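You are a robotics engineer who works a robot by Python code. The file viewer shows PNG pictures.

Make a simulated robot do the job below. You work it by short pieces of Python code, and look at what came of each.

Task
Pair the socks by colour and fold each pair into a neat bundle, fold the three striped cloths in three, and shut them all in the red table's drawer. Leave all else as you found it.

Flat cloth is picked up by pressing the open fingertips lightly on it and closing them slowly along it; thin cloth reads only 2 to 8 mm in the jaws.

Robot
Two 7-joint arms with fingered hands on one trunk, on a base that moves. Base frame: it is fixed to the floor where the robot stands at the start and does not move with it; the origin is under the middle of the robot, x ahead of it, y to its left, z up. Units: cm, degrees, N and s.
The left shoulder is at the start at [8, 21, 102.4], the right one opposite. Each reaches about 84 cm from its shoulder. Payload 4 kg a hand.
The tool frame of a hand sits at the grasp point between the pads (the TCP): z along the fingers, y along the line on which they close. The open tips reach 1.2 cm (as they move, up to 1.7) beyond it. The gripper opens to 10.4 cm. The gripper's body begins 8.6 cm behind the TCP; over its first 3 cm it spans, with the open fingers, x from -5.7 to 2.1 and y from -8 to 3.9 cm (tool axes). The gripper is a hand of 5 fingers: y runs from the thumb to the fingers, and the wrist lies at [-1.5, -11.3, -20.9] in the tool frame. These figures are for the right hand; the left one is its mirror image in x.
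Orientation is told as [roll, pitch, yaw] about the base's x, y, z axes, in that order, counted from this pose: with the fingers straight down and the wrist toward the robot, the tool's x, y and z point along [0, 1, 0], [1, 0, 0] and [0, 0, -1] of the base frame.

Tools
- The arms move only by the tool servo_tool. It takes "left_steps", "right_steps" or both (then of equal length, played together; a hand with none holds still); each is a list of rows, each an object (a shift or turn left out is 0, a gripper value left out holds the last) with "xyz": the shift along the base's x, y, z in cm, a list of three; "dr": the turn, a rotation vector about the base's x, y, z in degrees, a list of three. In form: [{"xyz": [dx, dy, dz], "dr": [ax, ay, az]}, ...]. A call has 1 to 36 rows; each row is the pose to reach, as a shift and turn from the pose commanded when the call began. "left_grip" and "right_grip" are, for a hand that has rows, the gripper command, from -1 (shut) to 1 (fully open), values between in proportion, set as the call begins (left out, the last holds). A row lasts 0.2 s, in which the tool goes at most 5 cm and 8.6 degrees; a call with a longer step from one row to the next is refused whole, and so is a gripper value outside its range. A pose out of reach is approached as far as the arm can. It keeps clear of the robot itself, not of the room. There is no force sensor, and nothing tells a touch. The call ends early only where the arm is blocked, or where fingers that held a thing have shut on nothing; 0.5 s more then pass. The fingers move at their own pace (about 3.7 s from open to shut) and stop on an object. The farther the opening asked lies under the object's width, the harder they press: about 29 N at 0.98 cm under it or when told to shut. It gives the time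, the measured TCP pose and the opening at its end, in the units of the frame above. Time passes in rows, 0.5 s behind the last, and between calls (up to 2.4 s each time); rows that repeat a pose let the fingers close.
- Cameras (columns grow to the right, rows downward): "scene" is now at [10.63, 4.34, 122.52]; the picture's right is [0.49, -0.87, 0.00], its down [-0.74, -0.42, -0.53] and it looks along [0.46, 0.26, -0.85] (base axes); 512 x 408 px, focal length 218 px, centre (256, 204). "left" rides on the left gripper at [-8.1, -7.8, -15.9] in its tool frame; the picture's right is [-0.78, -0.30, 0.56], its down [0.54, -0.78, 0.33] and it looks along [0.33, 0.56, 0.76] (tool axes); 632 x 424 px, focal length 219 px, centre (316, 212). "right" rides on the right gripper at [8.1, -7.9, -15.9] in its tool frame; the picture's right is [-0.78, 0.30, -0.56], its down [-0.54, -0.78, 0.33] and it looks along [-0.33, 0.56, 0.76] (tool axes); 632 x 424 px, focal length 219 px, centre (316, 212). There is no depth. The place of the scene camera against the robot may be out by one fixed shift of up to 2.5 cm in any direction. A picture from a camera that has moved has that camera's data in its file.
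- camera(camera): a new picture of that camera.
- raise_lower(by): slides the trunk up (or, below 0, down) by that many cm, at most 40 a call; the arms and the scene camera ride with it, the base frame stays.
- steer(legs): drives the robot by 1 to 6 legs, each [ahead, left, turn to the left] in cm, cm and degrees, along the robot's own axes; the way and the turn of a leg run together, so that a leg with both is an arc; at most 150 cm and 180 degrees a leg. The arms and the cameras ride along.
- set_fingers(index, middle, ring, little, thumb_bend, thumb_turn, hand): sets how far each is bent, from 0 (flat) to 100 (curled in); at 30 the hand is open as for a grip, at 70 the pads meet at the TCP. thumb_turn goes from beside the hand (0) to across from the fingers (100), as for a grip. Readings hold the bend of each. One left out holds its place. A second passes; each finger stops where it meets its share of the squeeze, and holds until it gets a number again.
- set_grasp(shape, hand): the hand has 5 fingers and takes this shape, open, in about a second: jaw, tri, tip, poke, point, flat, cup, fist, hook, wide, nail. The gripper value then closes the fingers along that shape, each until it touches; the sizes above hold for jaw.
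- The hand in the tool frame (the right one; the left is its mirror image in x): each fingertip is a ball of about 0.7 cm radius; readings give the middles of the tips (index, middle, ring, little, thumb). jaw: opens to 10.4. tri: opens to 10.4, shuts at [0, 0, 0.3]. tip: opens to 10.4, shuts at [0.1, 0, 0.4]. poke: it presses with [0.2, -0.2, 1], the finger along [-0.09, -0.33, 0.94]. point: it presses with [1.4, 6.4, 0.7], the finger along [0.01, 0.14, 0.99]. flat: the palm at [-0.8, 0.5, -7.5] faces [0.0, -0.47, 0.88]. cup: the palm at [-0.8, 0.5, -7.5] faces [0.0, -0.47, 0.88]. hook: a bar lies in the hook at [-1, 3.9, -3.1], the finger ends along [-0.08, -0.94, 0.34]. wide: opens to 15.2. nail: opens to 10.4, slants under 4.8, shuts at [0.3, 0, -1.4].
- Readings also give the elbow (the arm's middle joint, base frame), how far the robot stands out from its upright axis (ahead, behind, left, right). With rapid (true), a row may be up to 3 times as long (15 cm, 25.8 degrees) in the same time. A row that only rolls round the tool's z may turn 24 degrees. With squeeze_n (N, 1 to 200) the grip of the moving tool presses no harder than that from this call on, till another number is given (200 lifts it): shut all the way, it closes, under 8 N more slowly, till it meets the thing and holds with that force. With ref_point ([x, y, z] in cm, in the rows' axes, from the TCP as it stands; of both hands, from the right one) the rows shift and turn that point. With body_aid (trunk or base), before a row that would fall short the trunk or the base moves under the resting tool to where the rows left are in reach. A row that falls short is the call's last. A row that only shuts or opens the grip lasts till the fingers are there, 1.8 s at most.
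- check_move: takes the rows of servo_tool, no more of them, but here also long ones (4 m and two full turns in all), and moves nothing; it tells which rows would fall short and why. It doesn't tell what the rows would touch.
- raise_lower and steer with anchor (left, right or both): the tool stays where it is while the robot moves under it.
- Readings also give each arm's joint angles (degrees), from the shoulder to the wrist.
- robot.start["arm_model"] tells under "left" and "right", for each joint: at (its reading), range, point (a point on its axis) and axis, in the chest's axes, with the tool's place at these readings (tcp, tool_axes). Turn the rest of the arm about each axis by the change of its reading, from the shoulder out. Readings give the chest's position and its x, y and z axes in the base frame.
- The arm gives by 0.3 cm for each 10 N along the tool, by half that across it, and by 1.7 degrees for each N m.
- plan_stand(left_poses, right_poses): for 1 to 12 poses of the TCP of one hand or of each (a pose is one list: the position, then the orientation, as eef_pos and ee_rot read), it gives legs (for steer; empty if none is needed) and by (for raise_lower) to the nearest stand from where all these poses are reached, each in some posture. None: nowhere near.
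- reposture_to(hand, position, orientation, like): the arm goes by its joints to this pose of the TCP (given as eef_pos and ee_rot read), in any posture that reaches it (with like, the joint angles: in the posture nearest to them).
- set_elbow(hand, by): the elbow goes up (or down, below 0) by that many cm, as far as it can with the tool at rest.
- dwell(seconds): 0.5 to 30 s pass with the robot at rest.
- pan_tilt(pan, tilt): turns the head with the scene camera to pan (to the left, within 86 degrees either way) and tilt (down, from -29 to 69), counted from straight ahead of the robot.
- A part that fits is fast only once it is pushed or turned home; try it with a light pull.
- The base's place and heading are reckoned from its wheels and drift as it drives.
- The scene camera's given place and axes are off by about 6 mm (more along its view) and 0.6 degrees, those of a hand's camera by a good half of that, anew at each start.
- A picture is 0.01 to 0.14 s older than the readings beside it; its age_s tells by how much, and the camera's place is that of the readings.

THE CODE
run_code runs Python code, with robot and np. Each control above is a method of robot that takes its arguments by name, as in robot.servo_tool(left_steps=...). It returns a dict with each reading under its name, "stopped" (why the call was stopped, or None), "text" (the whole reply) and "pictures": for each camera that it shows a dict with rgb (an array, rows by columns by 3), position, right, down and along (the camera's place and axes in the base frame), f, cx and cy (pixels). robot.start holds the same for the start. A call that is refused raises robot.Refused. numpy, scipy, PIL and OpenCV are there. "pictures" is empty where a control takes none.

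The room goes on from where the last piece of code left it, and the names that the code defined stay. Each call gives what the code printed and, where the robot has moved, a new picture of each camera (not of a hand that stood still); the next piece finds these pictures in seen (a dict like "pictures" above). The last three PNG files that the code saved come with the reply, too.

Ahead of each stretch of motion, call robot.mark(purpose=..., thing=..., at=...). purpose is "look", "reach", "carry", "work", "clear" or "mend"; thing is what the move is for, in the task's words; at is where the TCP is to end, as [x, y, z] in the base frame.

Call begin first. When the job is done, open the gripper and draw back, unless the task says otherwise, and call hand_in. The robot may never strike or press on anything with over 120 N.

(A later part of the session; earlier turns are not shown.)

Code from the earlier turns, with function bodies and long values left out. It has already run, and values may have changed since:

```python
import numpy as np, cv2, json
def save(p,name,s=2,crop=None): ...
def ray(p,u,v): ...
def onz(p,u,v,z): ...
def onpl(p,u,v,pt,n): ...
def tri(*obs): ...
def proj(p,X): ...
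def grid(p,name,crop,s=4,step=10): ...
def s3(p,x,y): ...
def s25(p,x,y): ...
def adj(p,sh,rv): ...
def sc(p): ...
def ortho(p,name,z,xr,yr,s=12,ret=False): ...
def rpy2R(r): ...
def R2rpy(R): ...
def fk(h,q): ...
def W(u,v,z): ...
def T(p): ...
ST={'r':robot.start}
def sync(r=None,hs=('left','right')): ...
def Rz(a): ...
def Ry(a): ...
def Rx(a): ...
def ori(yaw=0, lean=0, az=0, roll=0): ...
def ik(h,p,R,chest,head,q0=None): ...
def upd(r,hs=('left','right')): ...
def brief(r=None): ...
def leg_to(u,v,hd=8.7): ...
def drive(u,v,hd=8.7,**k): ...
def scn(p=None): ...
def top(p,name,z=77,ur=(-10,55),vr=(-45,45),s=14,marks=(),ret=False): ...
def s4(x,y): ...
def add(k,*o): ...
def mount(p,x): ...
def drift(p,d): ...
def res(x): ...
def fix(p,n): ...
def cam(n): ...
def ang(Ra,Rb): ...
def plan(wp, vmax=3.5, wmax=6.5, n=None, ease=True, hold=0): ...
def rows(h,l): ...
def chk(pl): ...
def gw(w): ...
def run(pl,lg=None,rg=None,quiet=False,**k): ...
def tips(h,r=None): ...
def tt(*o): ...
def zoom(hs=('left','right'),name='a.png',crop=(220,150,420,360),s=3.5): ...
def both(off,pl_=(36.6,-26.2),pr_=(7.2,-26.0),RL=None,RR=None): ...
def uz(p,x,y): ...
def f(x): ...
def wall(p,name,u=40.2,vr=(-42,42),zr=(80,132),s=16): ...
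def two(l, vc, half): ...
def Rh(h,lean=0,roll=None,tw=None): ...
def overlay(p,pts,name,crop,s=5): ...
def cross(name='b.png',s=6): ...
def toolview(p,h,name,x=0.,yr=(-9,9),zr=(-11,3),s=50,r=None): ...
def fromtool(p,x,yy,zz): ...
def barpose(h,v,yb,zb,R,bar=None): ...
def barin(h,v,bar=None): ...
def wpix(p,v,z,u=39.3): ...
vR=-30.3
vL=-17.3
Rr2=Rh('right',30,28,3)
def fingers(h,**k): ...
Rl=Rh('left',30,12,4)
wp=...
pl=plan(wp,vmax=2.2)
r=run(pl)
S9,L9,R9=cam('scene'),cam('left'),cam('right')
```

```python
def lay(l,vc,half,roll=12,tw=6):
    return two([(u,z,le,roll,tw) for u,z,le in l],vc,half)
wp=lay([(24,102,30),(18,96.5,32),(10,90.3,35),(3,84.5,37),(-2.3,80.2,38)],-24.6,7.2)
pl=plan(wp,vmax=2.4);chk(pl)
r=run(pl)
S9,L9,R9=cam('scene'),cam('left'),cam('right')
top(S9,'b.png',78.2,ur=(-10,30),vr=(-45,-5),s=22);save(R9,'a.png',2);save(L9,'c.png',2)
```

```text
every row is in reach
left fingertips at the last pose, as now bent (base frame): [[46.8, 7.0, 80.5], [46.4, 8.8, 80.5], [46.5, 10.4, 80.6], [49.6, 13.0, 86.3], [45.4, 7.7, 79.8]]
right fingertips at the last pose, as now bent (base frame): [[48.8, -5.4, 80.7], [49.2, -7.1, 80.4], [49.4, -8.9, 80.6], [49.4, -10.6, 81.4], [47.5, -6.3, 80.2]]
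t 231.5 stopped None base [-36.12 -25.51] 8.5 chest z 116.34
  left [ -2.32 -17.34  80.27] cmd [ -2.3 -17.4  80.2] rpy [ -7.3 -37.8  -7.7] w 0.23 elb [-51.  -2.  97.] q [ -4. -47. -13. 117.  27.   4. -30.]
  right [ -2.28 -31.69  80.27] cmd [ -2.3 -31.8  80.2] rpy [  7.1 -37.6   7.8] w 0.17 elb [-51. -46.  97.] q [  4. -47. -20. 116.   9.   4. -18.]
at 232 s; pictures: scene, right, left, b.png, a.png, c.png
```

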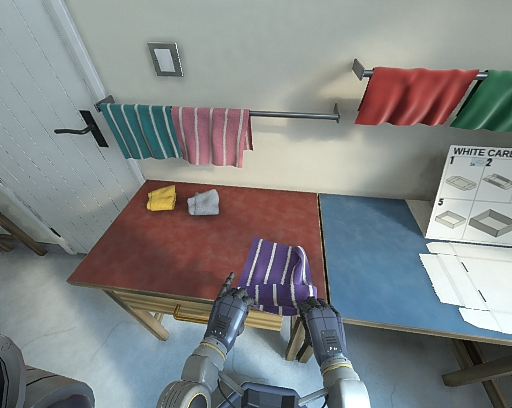

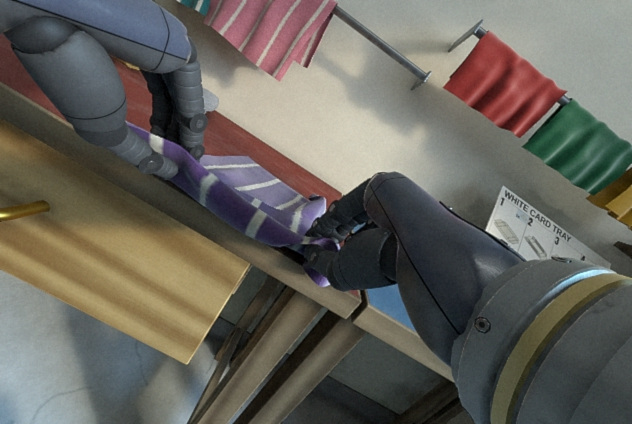

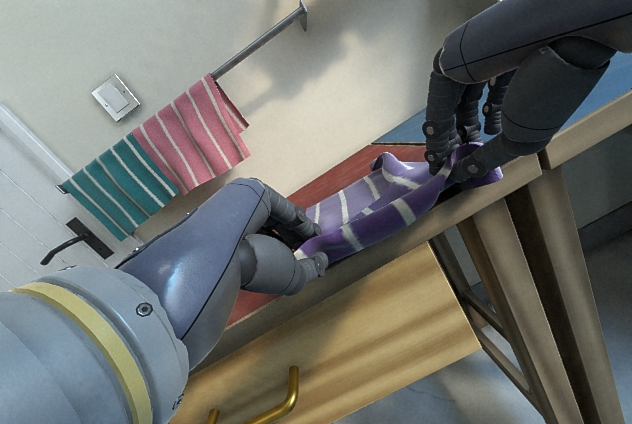

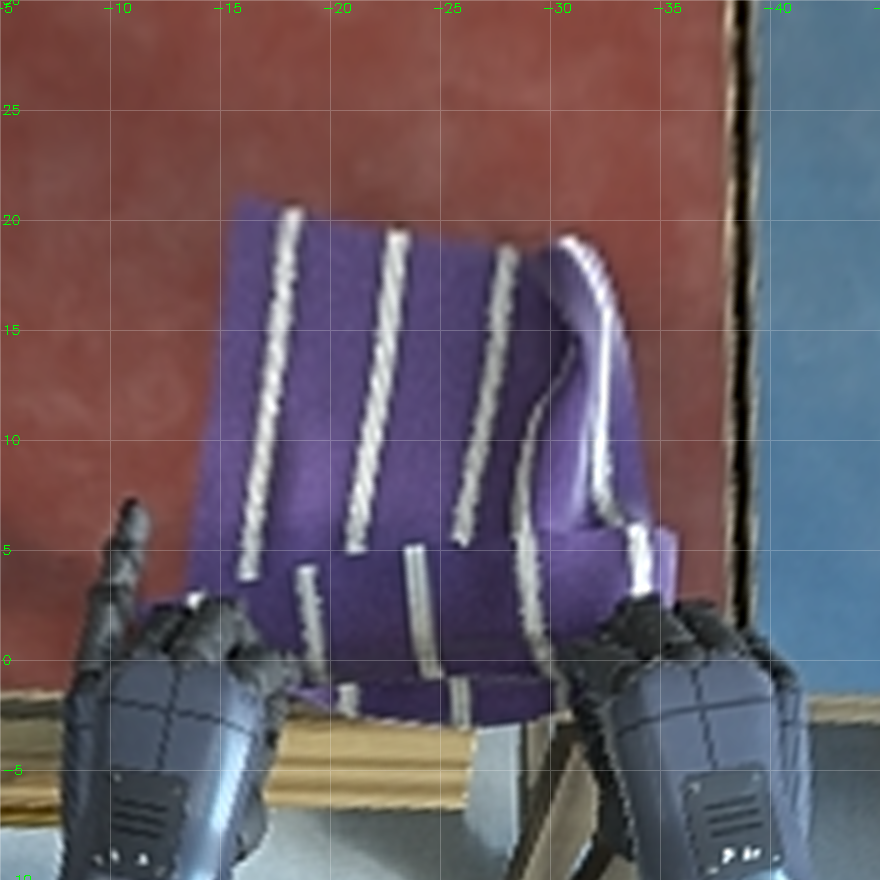

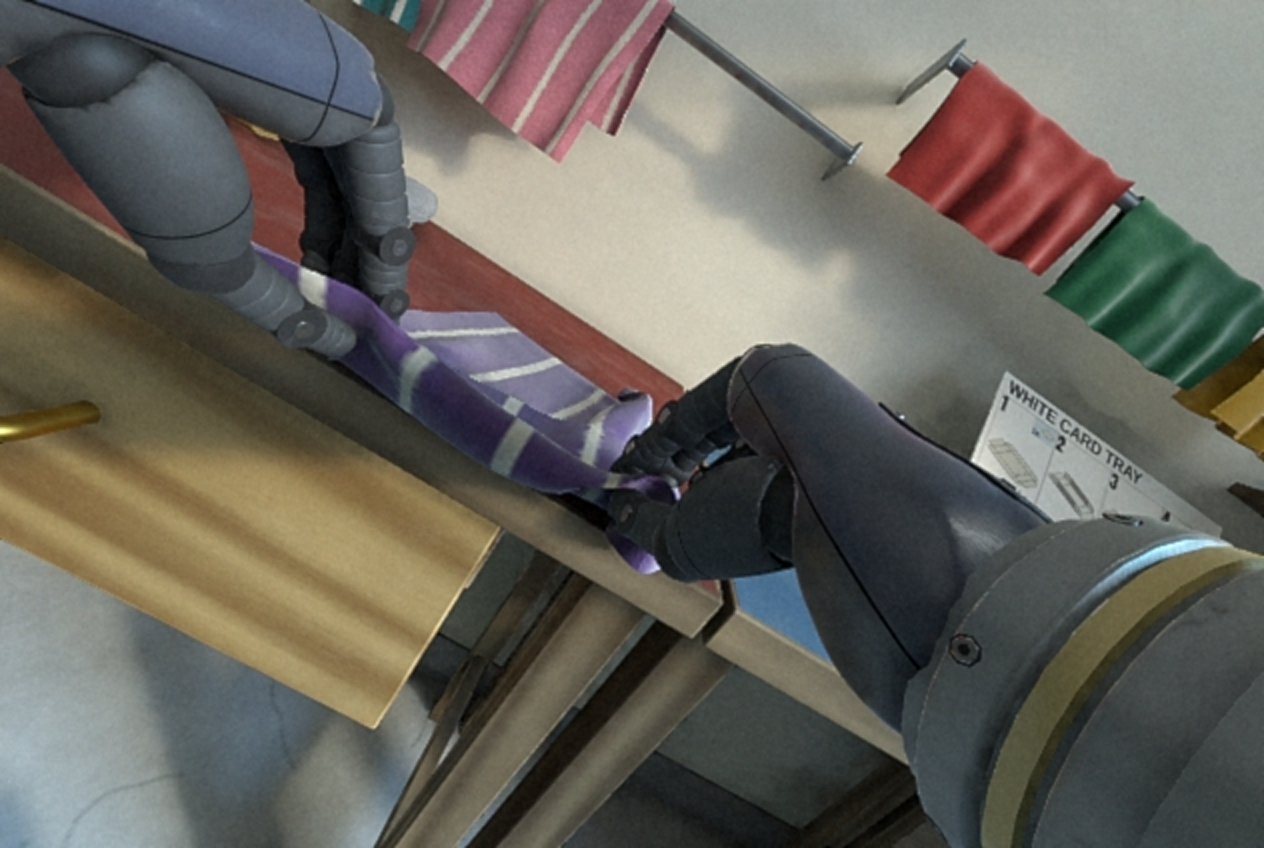

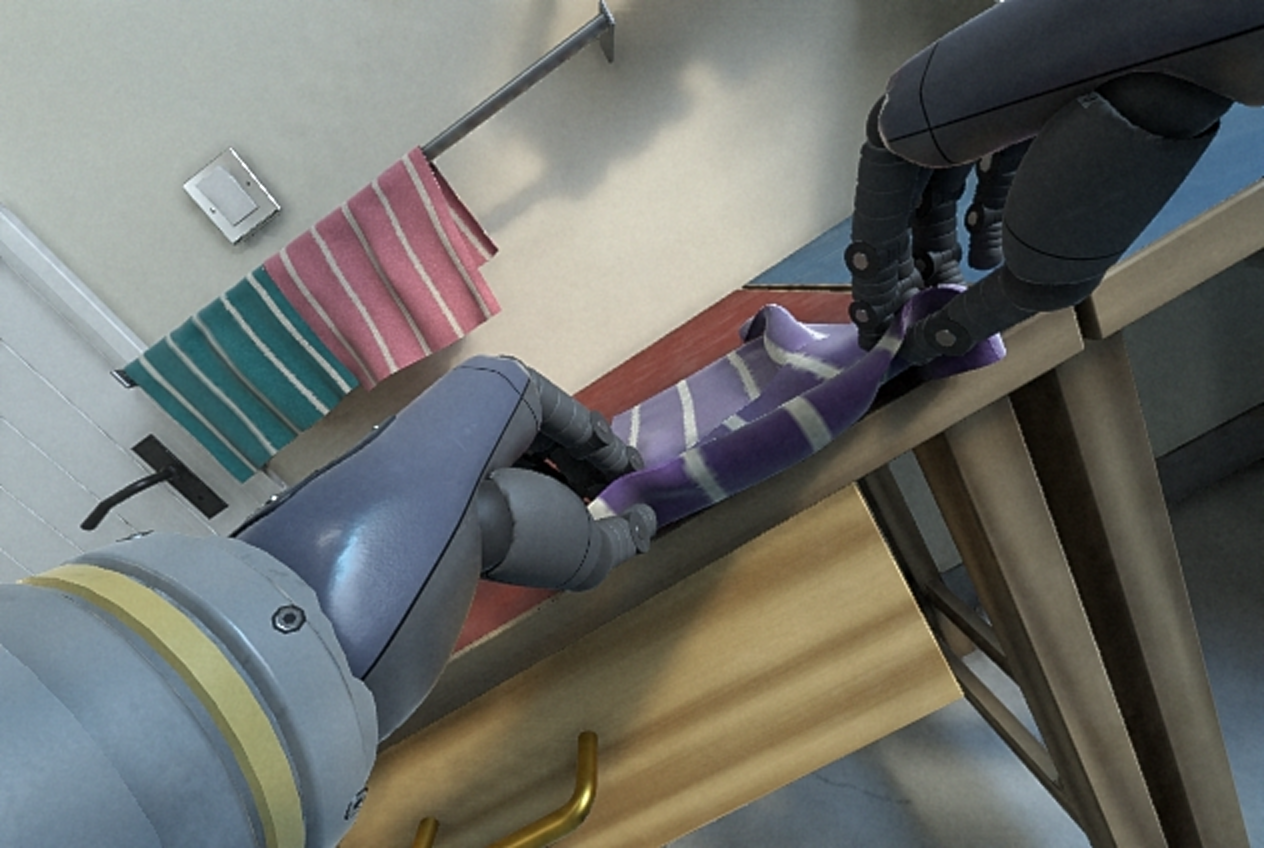

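```python
robot.mark(purpose="clear",thing="purple striped cloth",at=list(W(5,-10,92)))
pl=plan(lay([(-2.3,80.0,38)],-24.6,7.2),n=1,hold=5)
r=run(pl,lg=gw(4.5),rg=gw(4.5),quiet=True,squeeze_n=200)
pl=plan(two([(-3.5,85,33,11,7,8.5),(1,91,20,9,10,13),(6,92,10,8,12,16)],-24.6,9),vmax=3)
r=run(pl)
S9,L9,R9=cam('scene'),cam('left'),cam('right')
top(S9,'b.png',78.2,ur=(-10,30),vr=(-45,-5),s=22);top(L9,'a.png',78.2,ur=(-10,30),vr=(-45,-5),s=22);top(R9,'c.png',78.2,ur=(-10,30),vr=(-45,-5),s=22)
```

```text
t 235.8 stopped None base [-36.12 -25.51] 8.5 chest z 116.41
  left [ 6.11 -8.59 92.03] cmd [ 6.  -8.6 92. ] rpy [ -6.   -9.9 -12.1] w 4.49 elb [-26.  -2.  86.] q [ 30.   9. -23. 131.  21. -94.  -6.]
  right [  6.03 -40.52  92.02] cmd [  6.  -40.6  92. ] rpy [ 5.8 -9.8 12.2] w 4.59 elb [-26. -49.  86.] q [ 28.   9. -27. 131.  17. -93.  -1.]
at 236 s; pictures: scene, right, left, b.png, a.png, c.png
```

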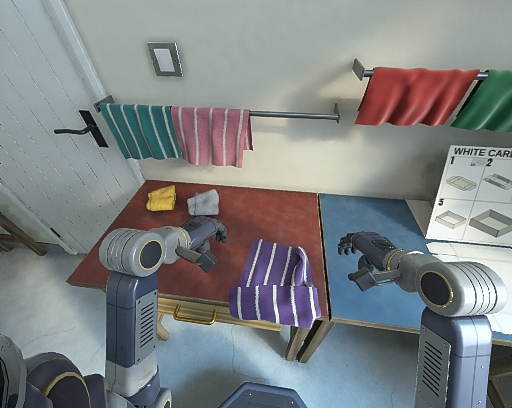

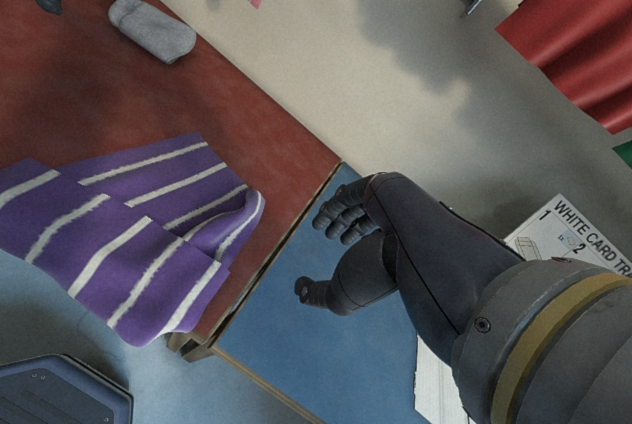

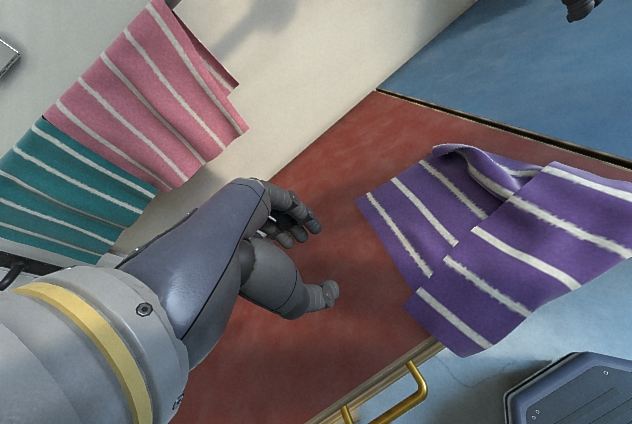

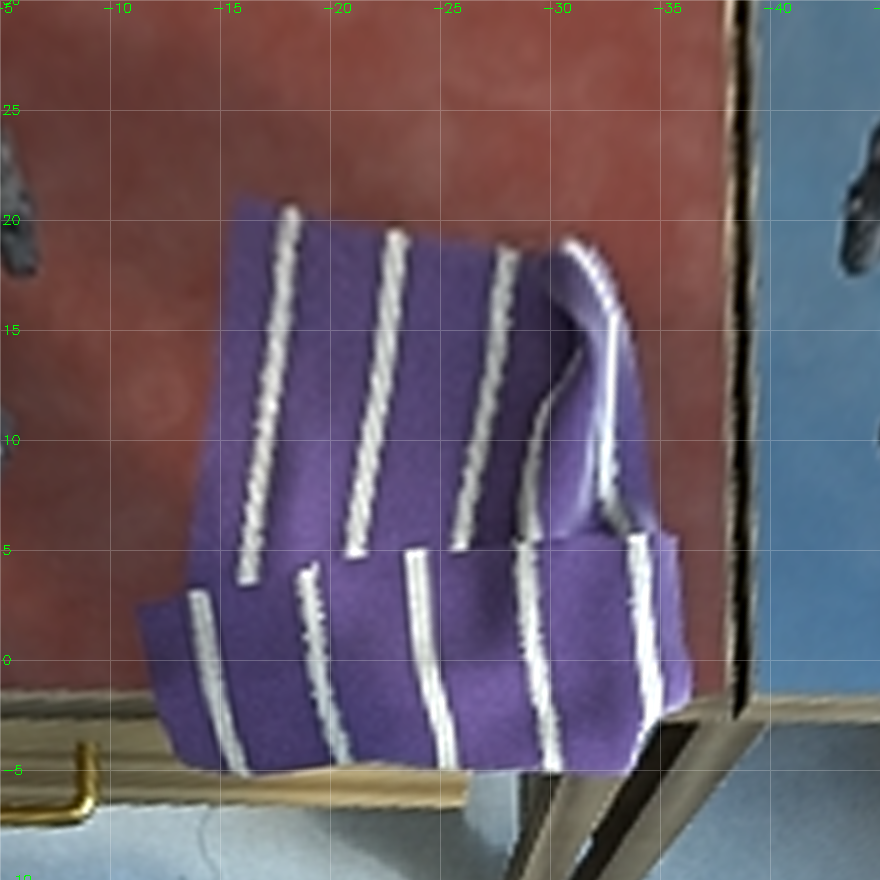

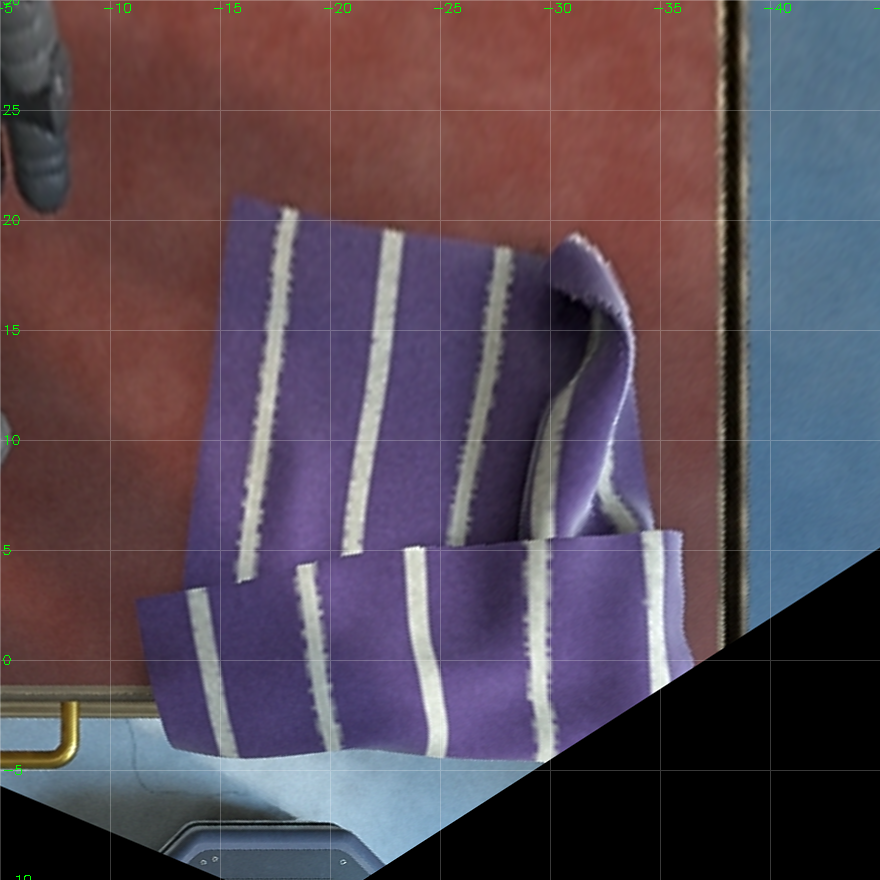

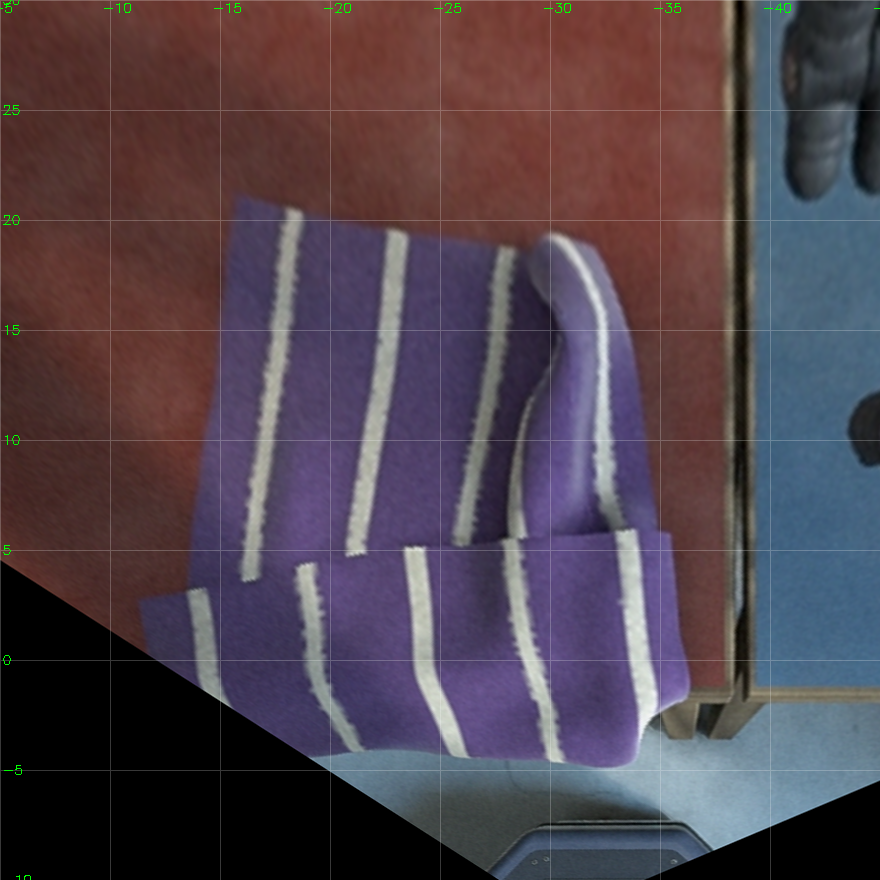

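```python
robot.mark(purpose="mend",thing="purple striped cloth",at=list(W(13,-40,79.4)))
R_=Rh('right',0,3,8)
pl=plan({'right':[((12,-30,88),R_),((14,-23.5,83),None),((14,-23.7,79.4),None)]},vmax=3)
chk(pl);r=run(pl,quiet=True);print(tips('right'))
pl=plan({'right':[((14,-31,79.35),None),((13,-38.5,79.4),None),((12.5,-41,81),None),((12,-42,88),None)]},vmax=1.8)
r=run(pl)
S9,L9,R9=cam('scene'),cam('left'),cam('right')
top(S9,'b.png',78.0,ur=(-10,30),vr=(-45,-5),s=22);top(L9,'a.png',78.0,ur=(-10,30),vr=(-45,-5),s=22)
```

```text
every row is in reach
right fingertips at the last pose, as now bent (base frame): [[65.3, 5.4, 79.1], [65.7, 3.8, 79.0], [66.4, 2.2, 79.3], [66.9, 0.7, 80.4], [59.7, 3.1, 79.1]]
[[ 16.89 -22.52  79.04]
 [ 17.01 -24.23  78.9 ]
 [ 17.49 -25.91  79.23]
 [ 17.79 -27.45  80.3 ]
 [ 11.06 -23.97  79.12]]
t 241.9 stopped None base [-36.12 -25.51] 8.5 chest z 116.36
  left [ 6.11 -8.59 92.02] cmd [ 6.  -8.6 92. ] rpy [ -6.   -9.9 -12.1] w 4.49 elb [-26.  -2.  86.] q [ 30.   9. -23. 131.  21. -94.  -6.]
  right [ 11.97 -41.92  88.03] cmd [ 12. -42.  88.] rpy [2.9 0.1 8.3] w 4.59 elb [-20. -52.  88.] q [ 25.  22. -31. 113.  14. -94.   6.]
at 242 s; pictures: scene, right, b.png, a.png
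```

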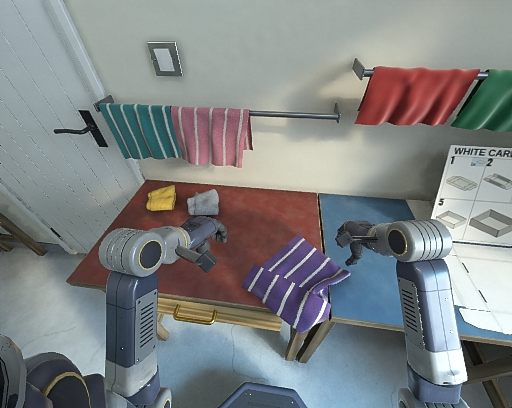

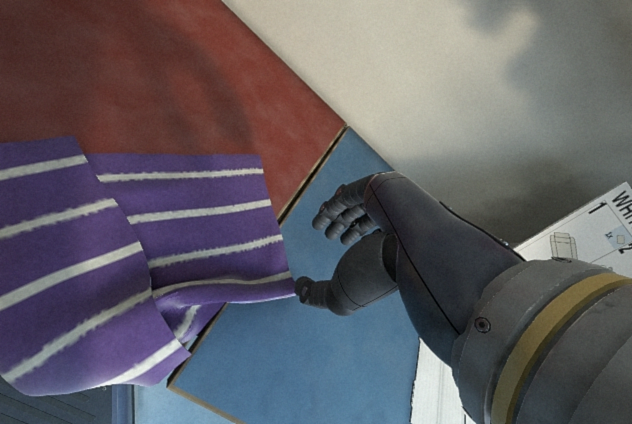

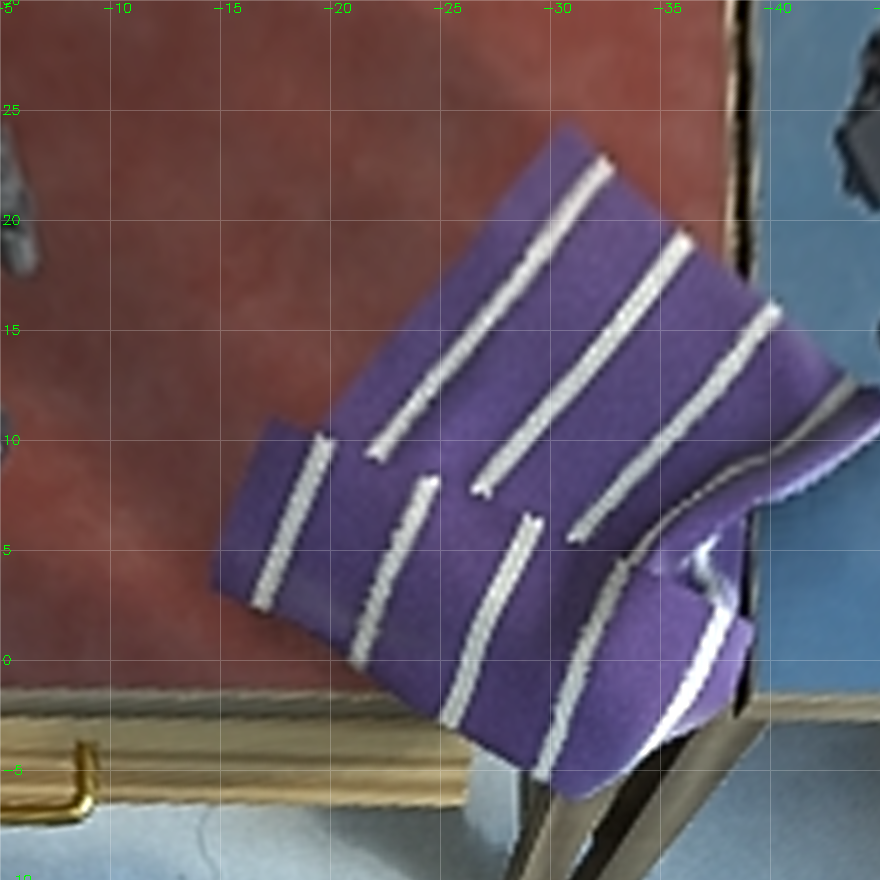

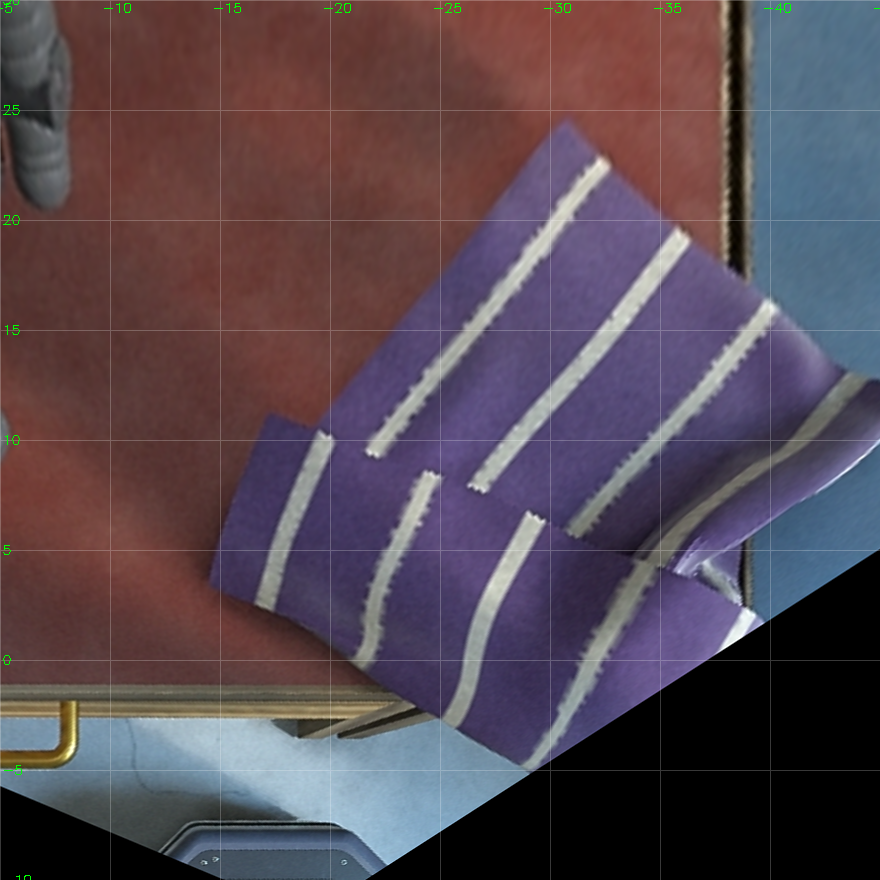

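```python
import inspect
ps=cam('scene'); pl_=cam('left'); pr=cam('right')
save(ps,'s.png',2); save(pl_,'l.png',2); save(pr,'r.png',2)
brief()
```

```text
t 241.9 stopped None base [-36.12 -25.51] 8.5 chest z 116.36
  left [ 6.11 -8.59 92.02] cmd [ 6.  -8.6 92. ] rpy [ -6.   -9.9 -12.1] w 4.49 elb [-26.  -2.  86.] q [ 30.   9. -23. 131.  21. -94.  -6.]
  right [ 11.97 -41.92  88.03] cmd [ 12. -42.  88.] rpy [2.9 0.1 8.3] w 4.59 elb [-20. -52.  88.] q [ 25.  22. -31. 113.  14. -94.   6.]
at 242 s; pictures: s.png, l.png, r.png
```

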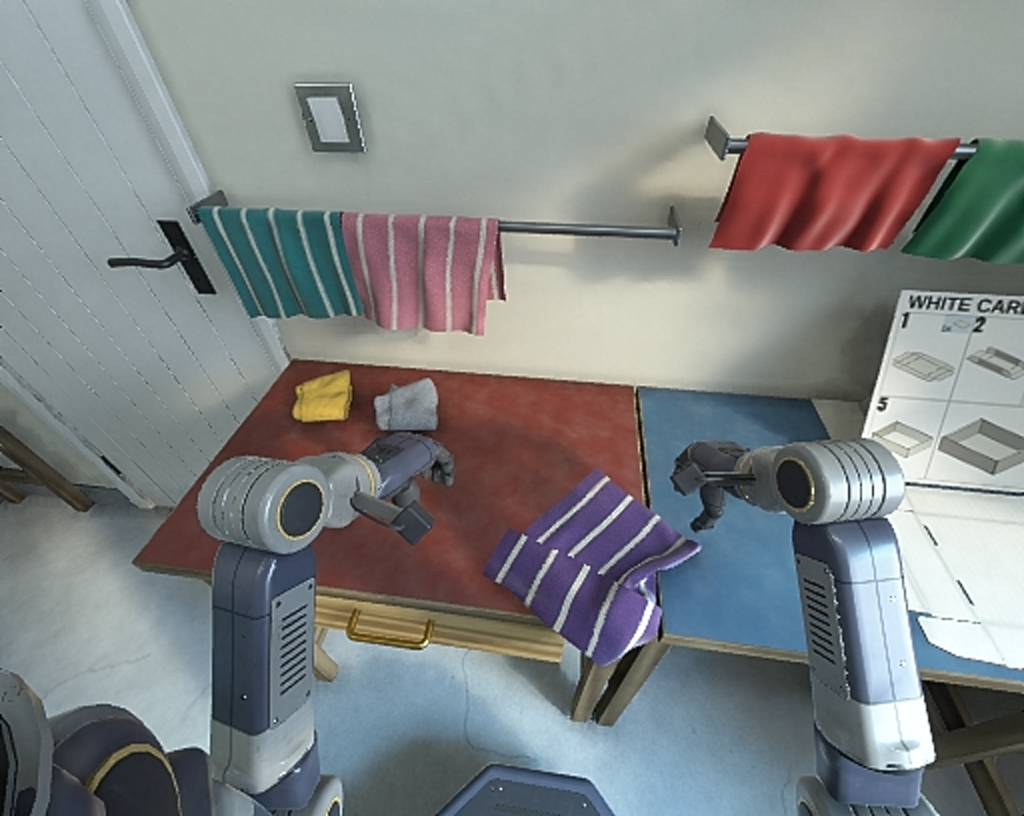

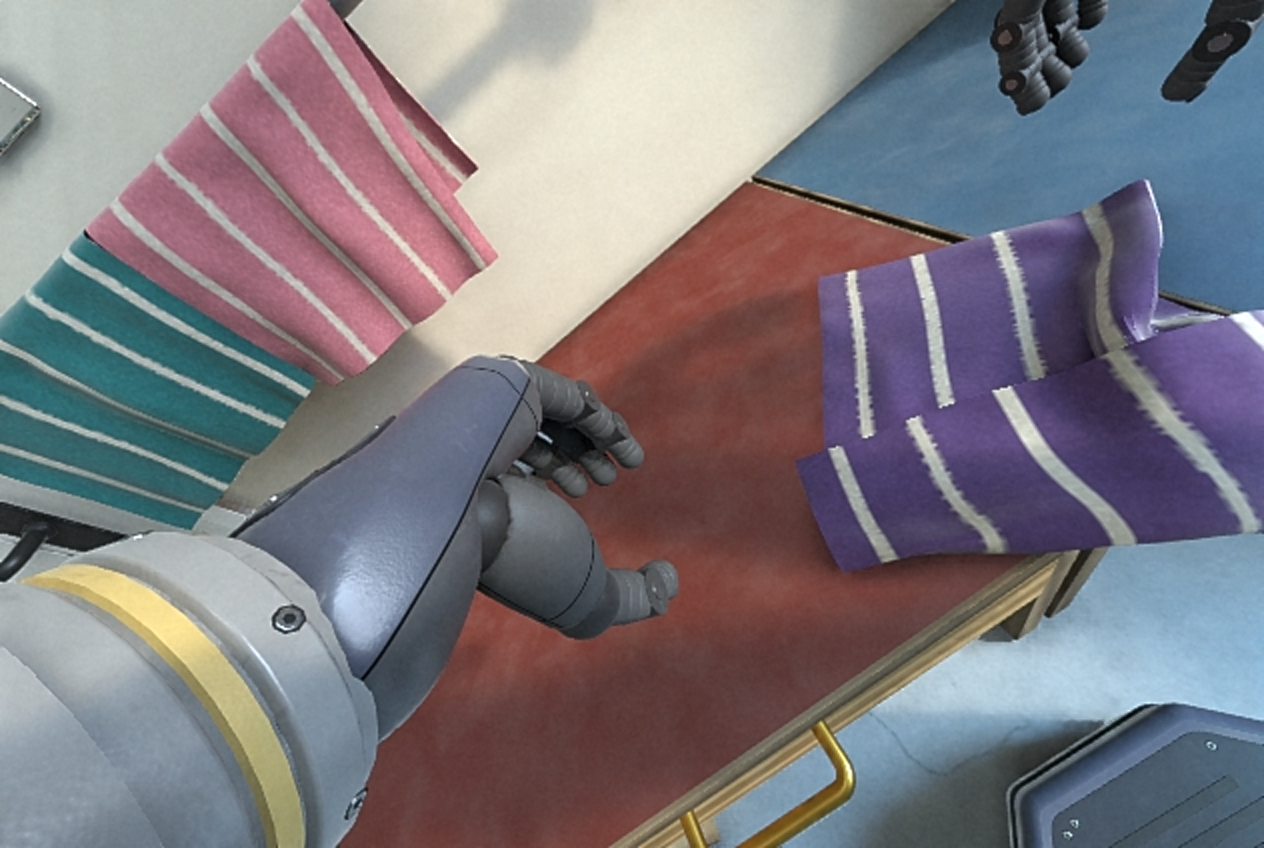

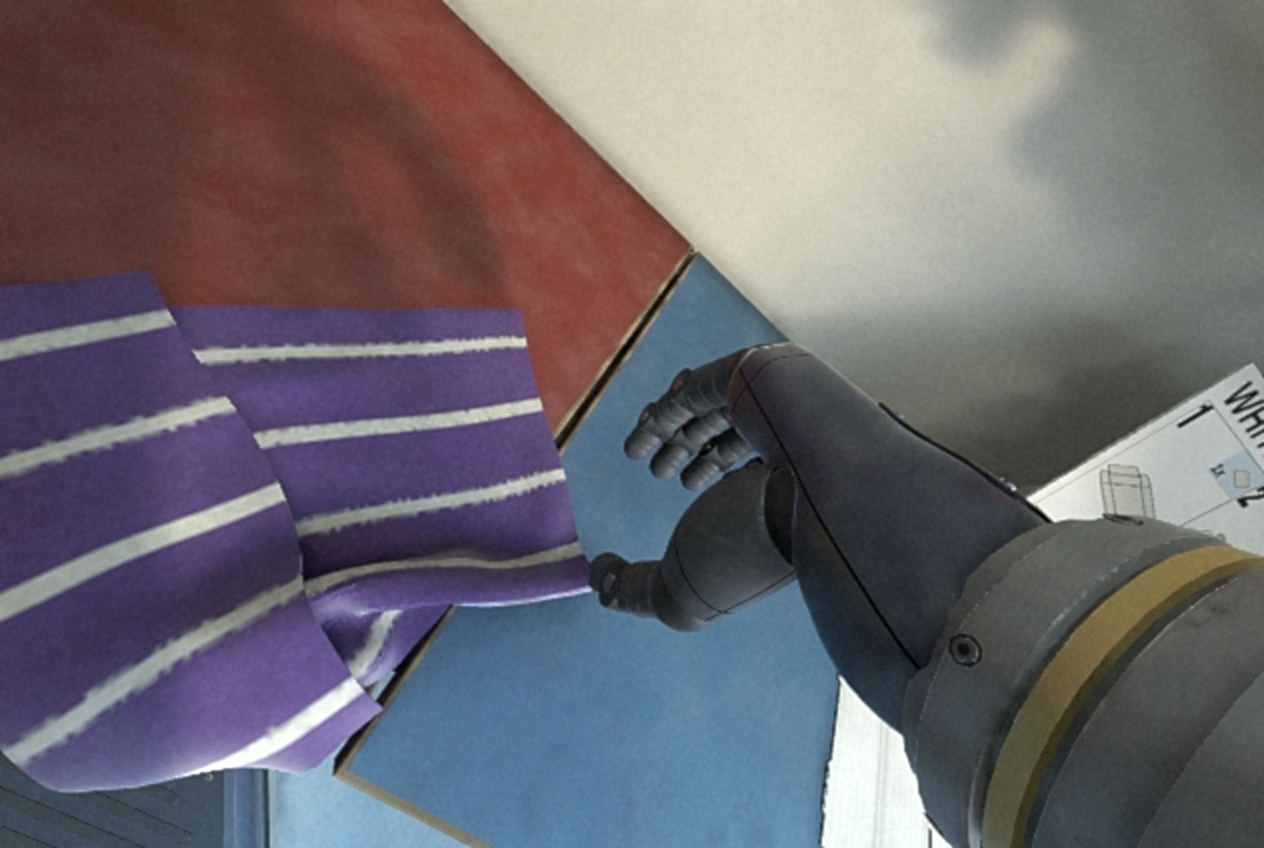

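```python
top(ps,'a.png',78.2,(-12,32),(-55,-5),20)
top(pl_,'b.png',78.2,(-12,32),(-55,-5),20)
top(pr,'c.png',78.2,(-12,32),(-55,-5),20)
```

```text
at 242 s; pictures: a.png, b.png, c.png
```

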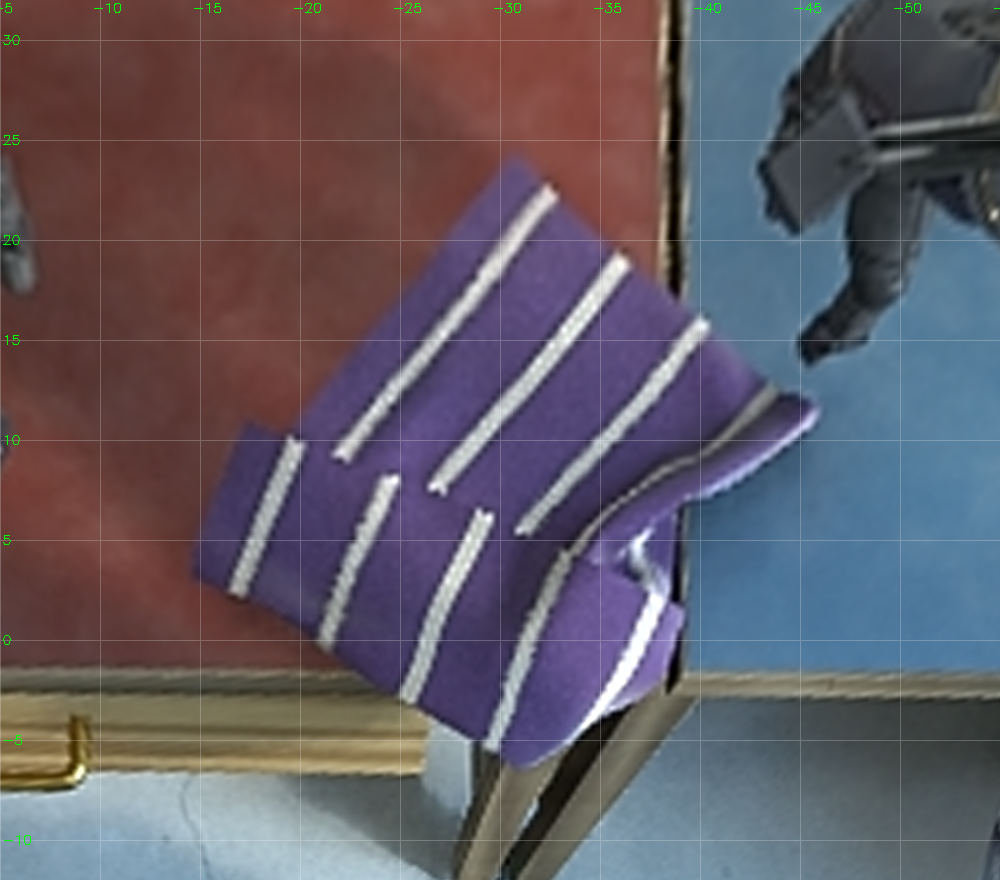

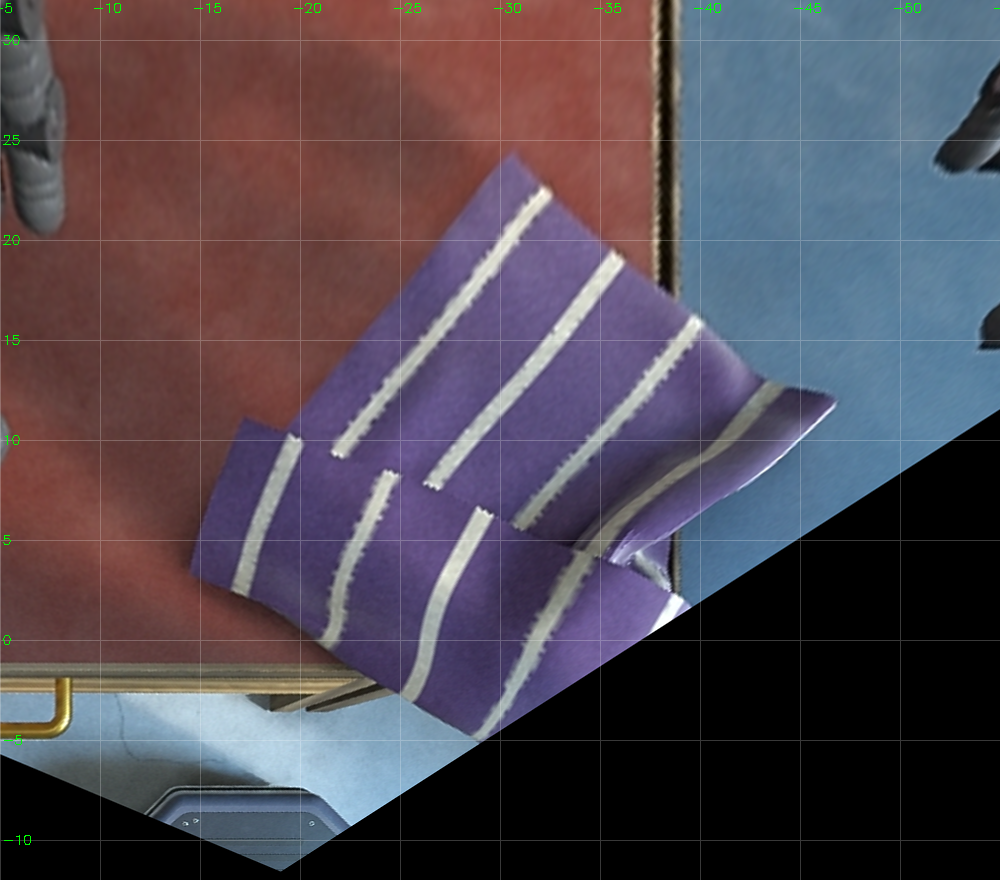

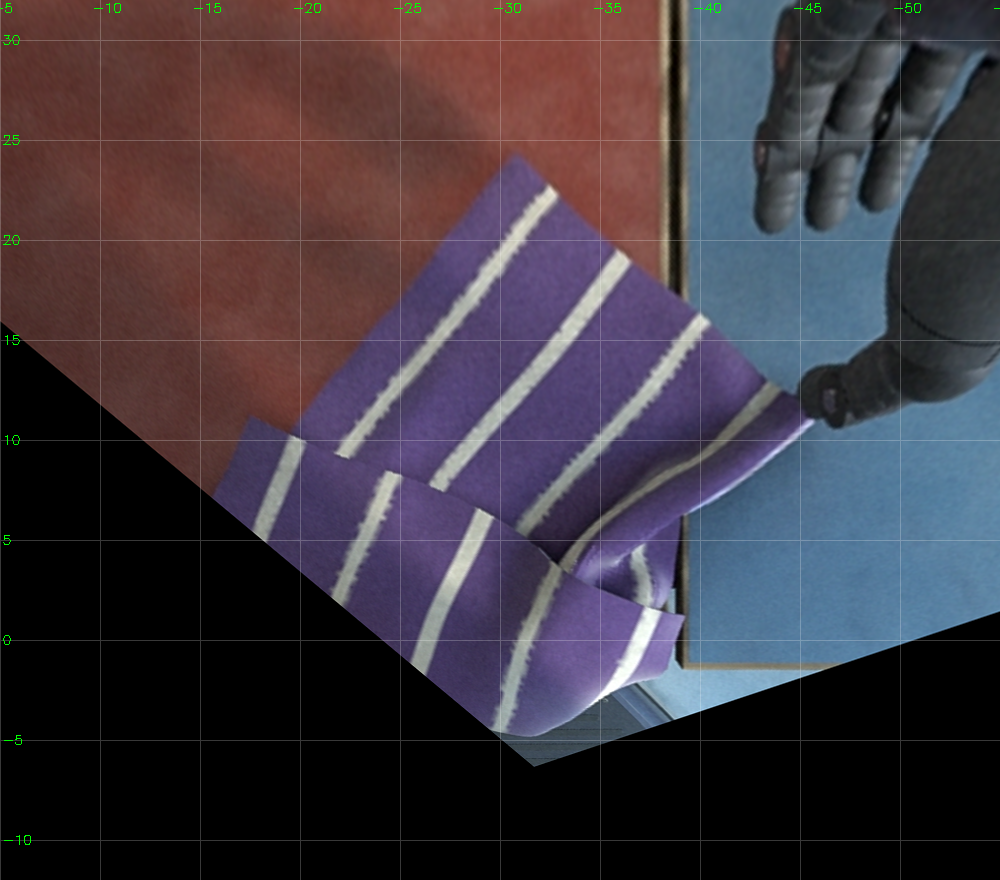

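```python
print(ST['r']['left_fingertips'],ST['r']['right_fingertips'])
RL=ori(-19,4,-19); RR=ori(52,4,52)
pl=plan({'left':[((8.3,-17.75,82.0),RL)],'right':[((21.1,-31.4,82.0),RR)]})
chk(pl)
# check later poses too
r=ST['r'];chest=np.array(r['chest_position']) if 'chest_position' in r else None
print([k for k in r.keys()])
```

```text
[[-0.59, 2.92, 0.41], [1.1, 2.88, 0.4], [2.78, 3.01, 0.08], [4.27, 3.19, -1.21], [-0.01, -3.06, 0.31]] [[0.59, 3.03, 0.37], [-1.13, 2.9, 0.42], [-2.84, 3.14, 0.0], [-4.35, 3.21, -1.15], [0.0, -2.95, 0.27]]
every row is in reach
left fingertips at the last pose, as now bent (base frame): [[58.9, 7.8, 81.8], [59.2, 9.5, 81.8], [59.5, 11.1, 82.1], [59.9, 12.5, 83.5], [53.1, 9.5, 81.5]]
right fingertips at the last pose, as now bent (base frame): [[71.7, 0.4, 81.8], [73.2, -0.6, 81.8], [74.7, -1.2, 82.2], [76.0, -2.0, 83.5], [69.3, -5.2, 81.5]]
['stopped', 'text', 't', 'left_eef_pos', 'left_ee_rot', 'left_grip_width', 'left_shape', 'left_bend', 'left_fingertips', 'left_joint angles', 'left_elbow', 'right_eef_pos', 'right_ee_rot', 'right_grip_width', 'right_shape', 'right_bend', 'right_fingertips', 'right_joint angles', 'right_elbow', "right joints allow a turn about the tool's z of", 'trunk travel left (down, up)', 'robot x, y, heading', 'stands out', 'chest position', 'chest axes', 'head pan, tilt', 'pictures']
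at 242 s; pictures: scene
```

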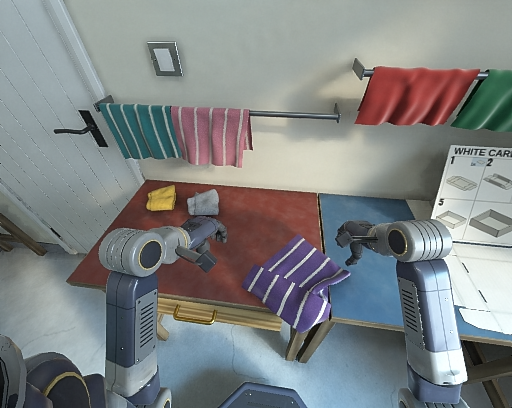

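```python
RL=ori(-19,1,-19); RR=ori(52,1,52)
chest=np.array(ST['r']['chest position'])
for h,p,R in (('left',(-4,-24,103),ori(-19,20,0)),('right',(22,-38,101),ori(60,15,30)),('left',(4.5,-12.5,79),ori(0,0,0)),('right',(34,-15,79),ori(80,5,80)),('left',(4.5,-34,79),ori(-10,0,0)),('right',(34,-33,79),ori(60,5,80))):
    q,e,pts=ik(h,W(*p),R,chest,8.5);print(h,p,np.round(q),round(e,2))
robot.mark(purpose='mend',thing='purple striped cloth',at=list(W(8.3,-17.75,78.9)))
pl=plan({'left':[((8.3,-17.75,82.0),RL)],'right':[((21.1,-31.4,82.0),RR)]})
run(pl,gw(3.0),gw(3.0))
print(tips('left').round(2),tips('right').round(2))
pl_=cam('left');pr=cam('right');ps=cam('scene')
top(pl_,'a.png',78.2,(-2,30),(-42,-10),28,marks=list(tips('left'))+list(tips('right')))
top(pr,'b.png',78.0,(-2,30),(-42,-10),28,marks=list(tips('left'))+list(tips('right')))
```

```text
left (-4, -24, 103) [   8.   96.  -82.  141.   48. -115.  100.] 0.0
right (22, -38, 101) [ 19.  53. -19.  85.  54. -93. -40.] 0.0
left (4.5, -12.5, 79) [ 19.  -7. -33. 118. -12. -76.  12.] 0.0
right (34, -15, 79) [-18.  72.  -7.   2.  51. -49. -82.] 4.11
left (4.5, -34, 79) [-15.  21. -44.  95. -13. -86.  49.] 0.0
right (34, -33, 79) [ -2.  72.  -2.   2.  44. -59. -76.] 0.04
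t 244.8 stopped None base [-36.12 -25.51] 8.5 chest z 116.36
  left [  8.32 -17.75  82.06] cmd [  8.3  -17.75  82.  ] rpy [ -0.1  -1.1 -18.7] w 2.9 elb [-26.  -3.  86.] q [ 15.   8. -35. 113.   3. -81.   3.]
  right [ 21.1  -31.29  82.03] cmd [ 21.1 -31.4  82. ] rpy [ 0.1 -0.9 52. ] w 2.87 elb [-11. -52.  92.] q [ 14.  39. -34.  75.  41. -75. -31.]
[[ 10.13 -18.99  81.72]
 [ 10.74 -17.4   81.68]
 [ 11.38 -15.97  82.04]
 [ 12.05 -14.56  83.35]
 [  6.13 -17.01  81.64]] [[ 21.98 -29.17  81.62]
 [ 23.35 -30.2   81.6 ]
 [ 24.79 -31.21  82.1 ]
 [ 26.02 -32.01  83.24]
 [ 19.66 -33.07  81.69]]
at 245 s; pictures: scene, right, left, a.png, b.png
```

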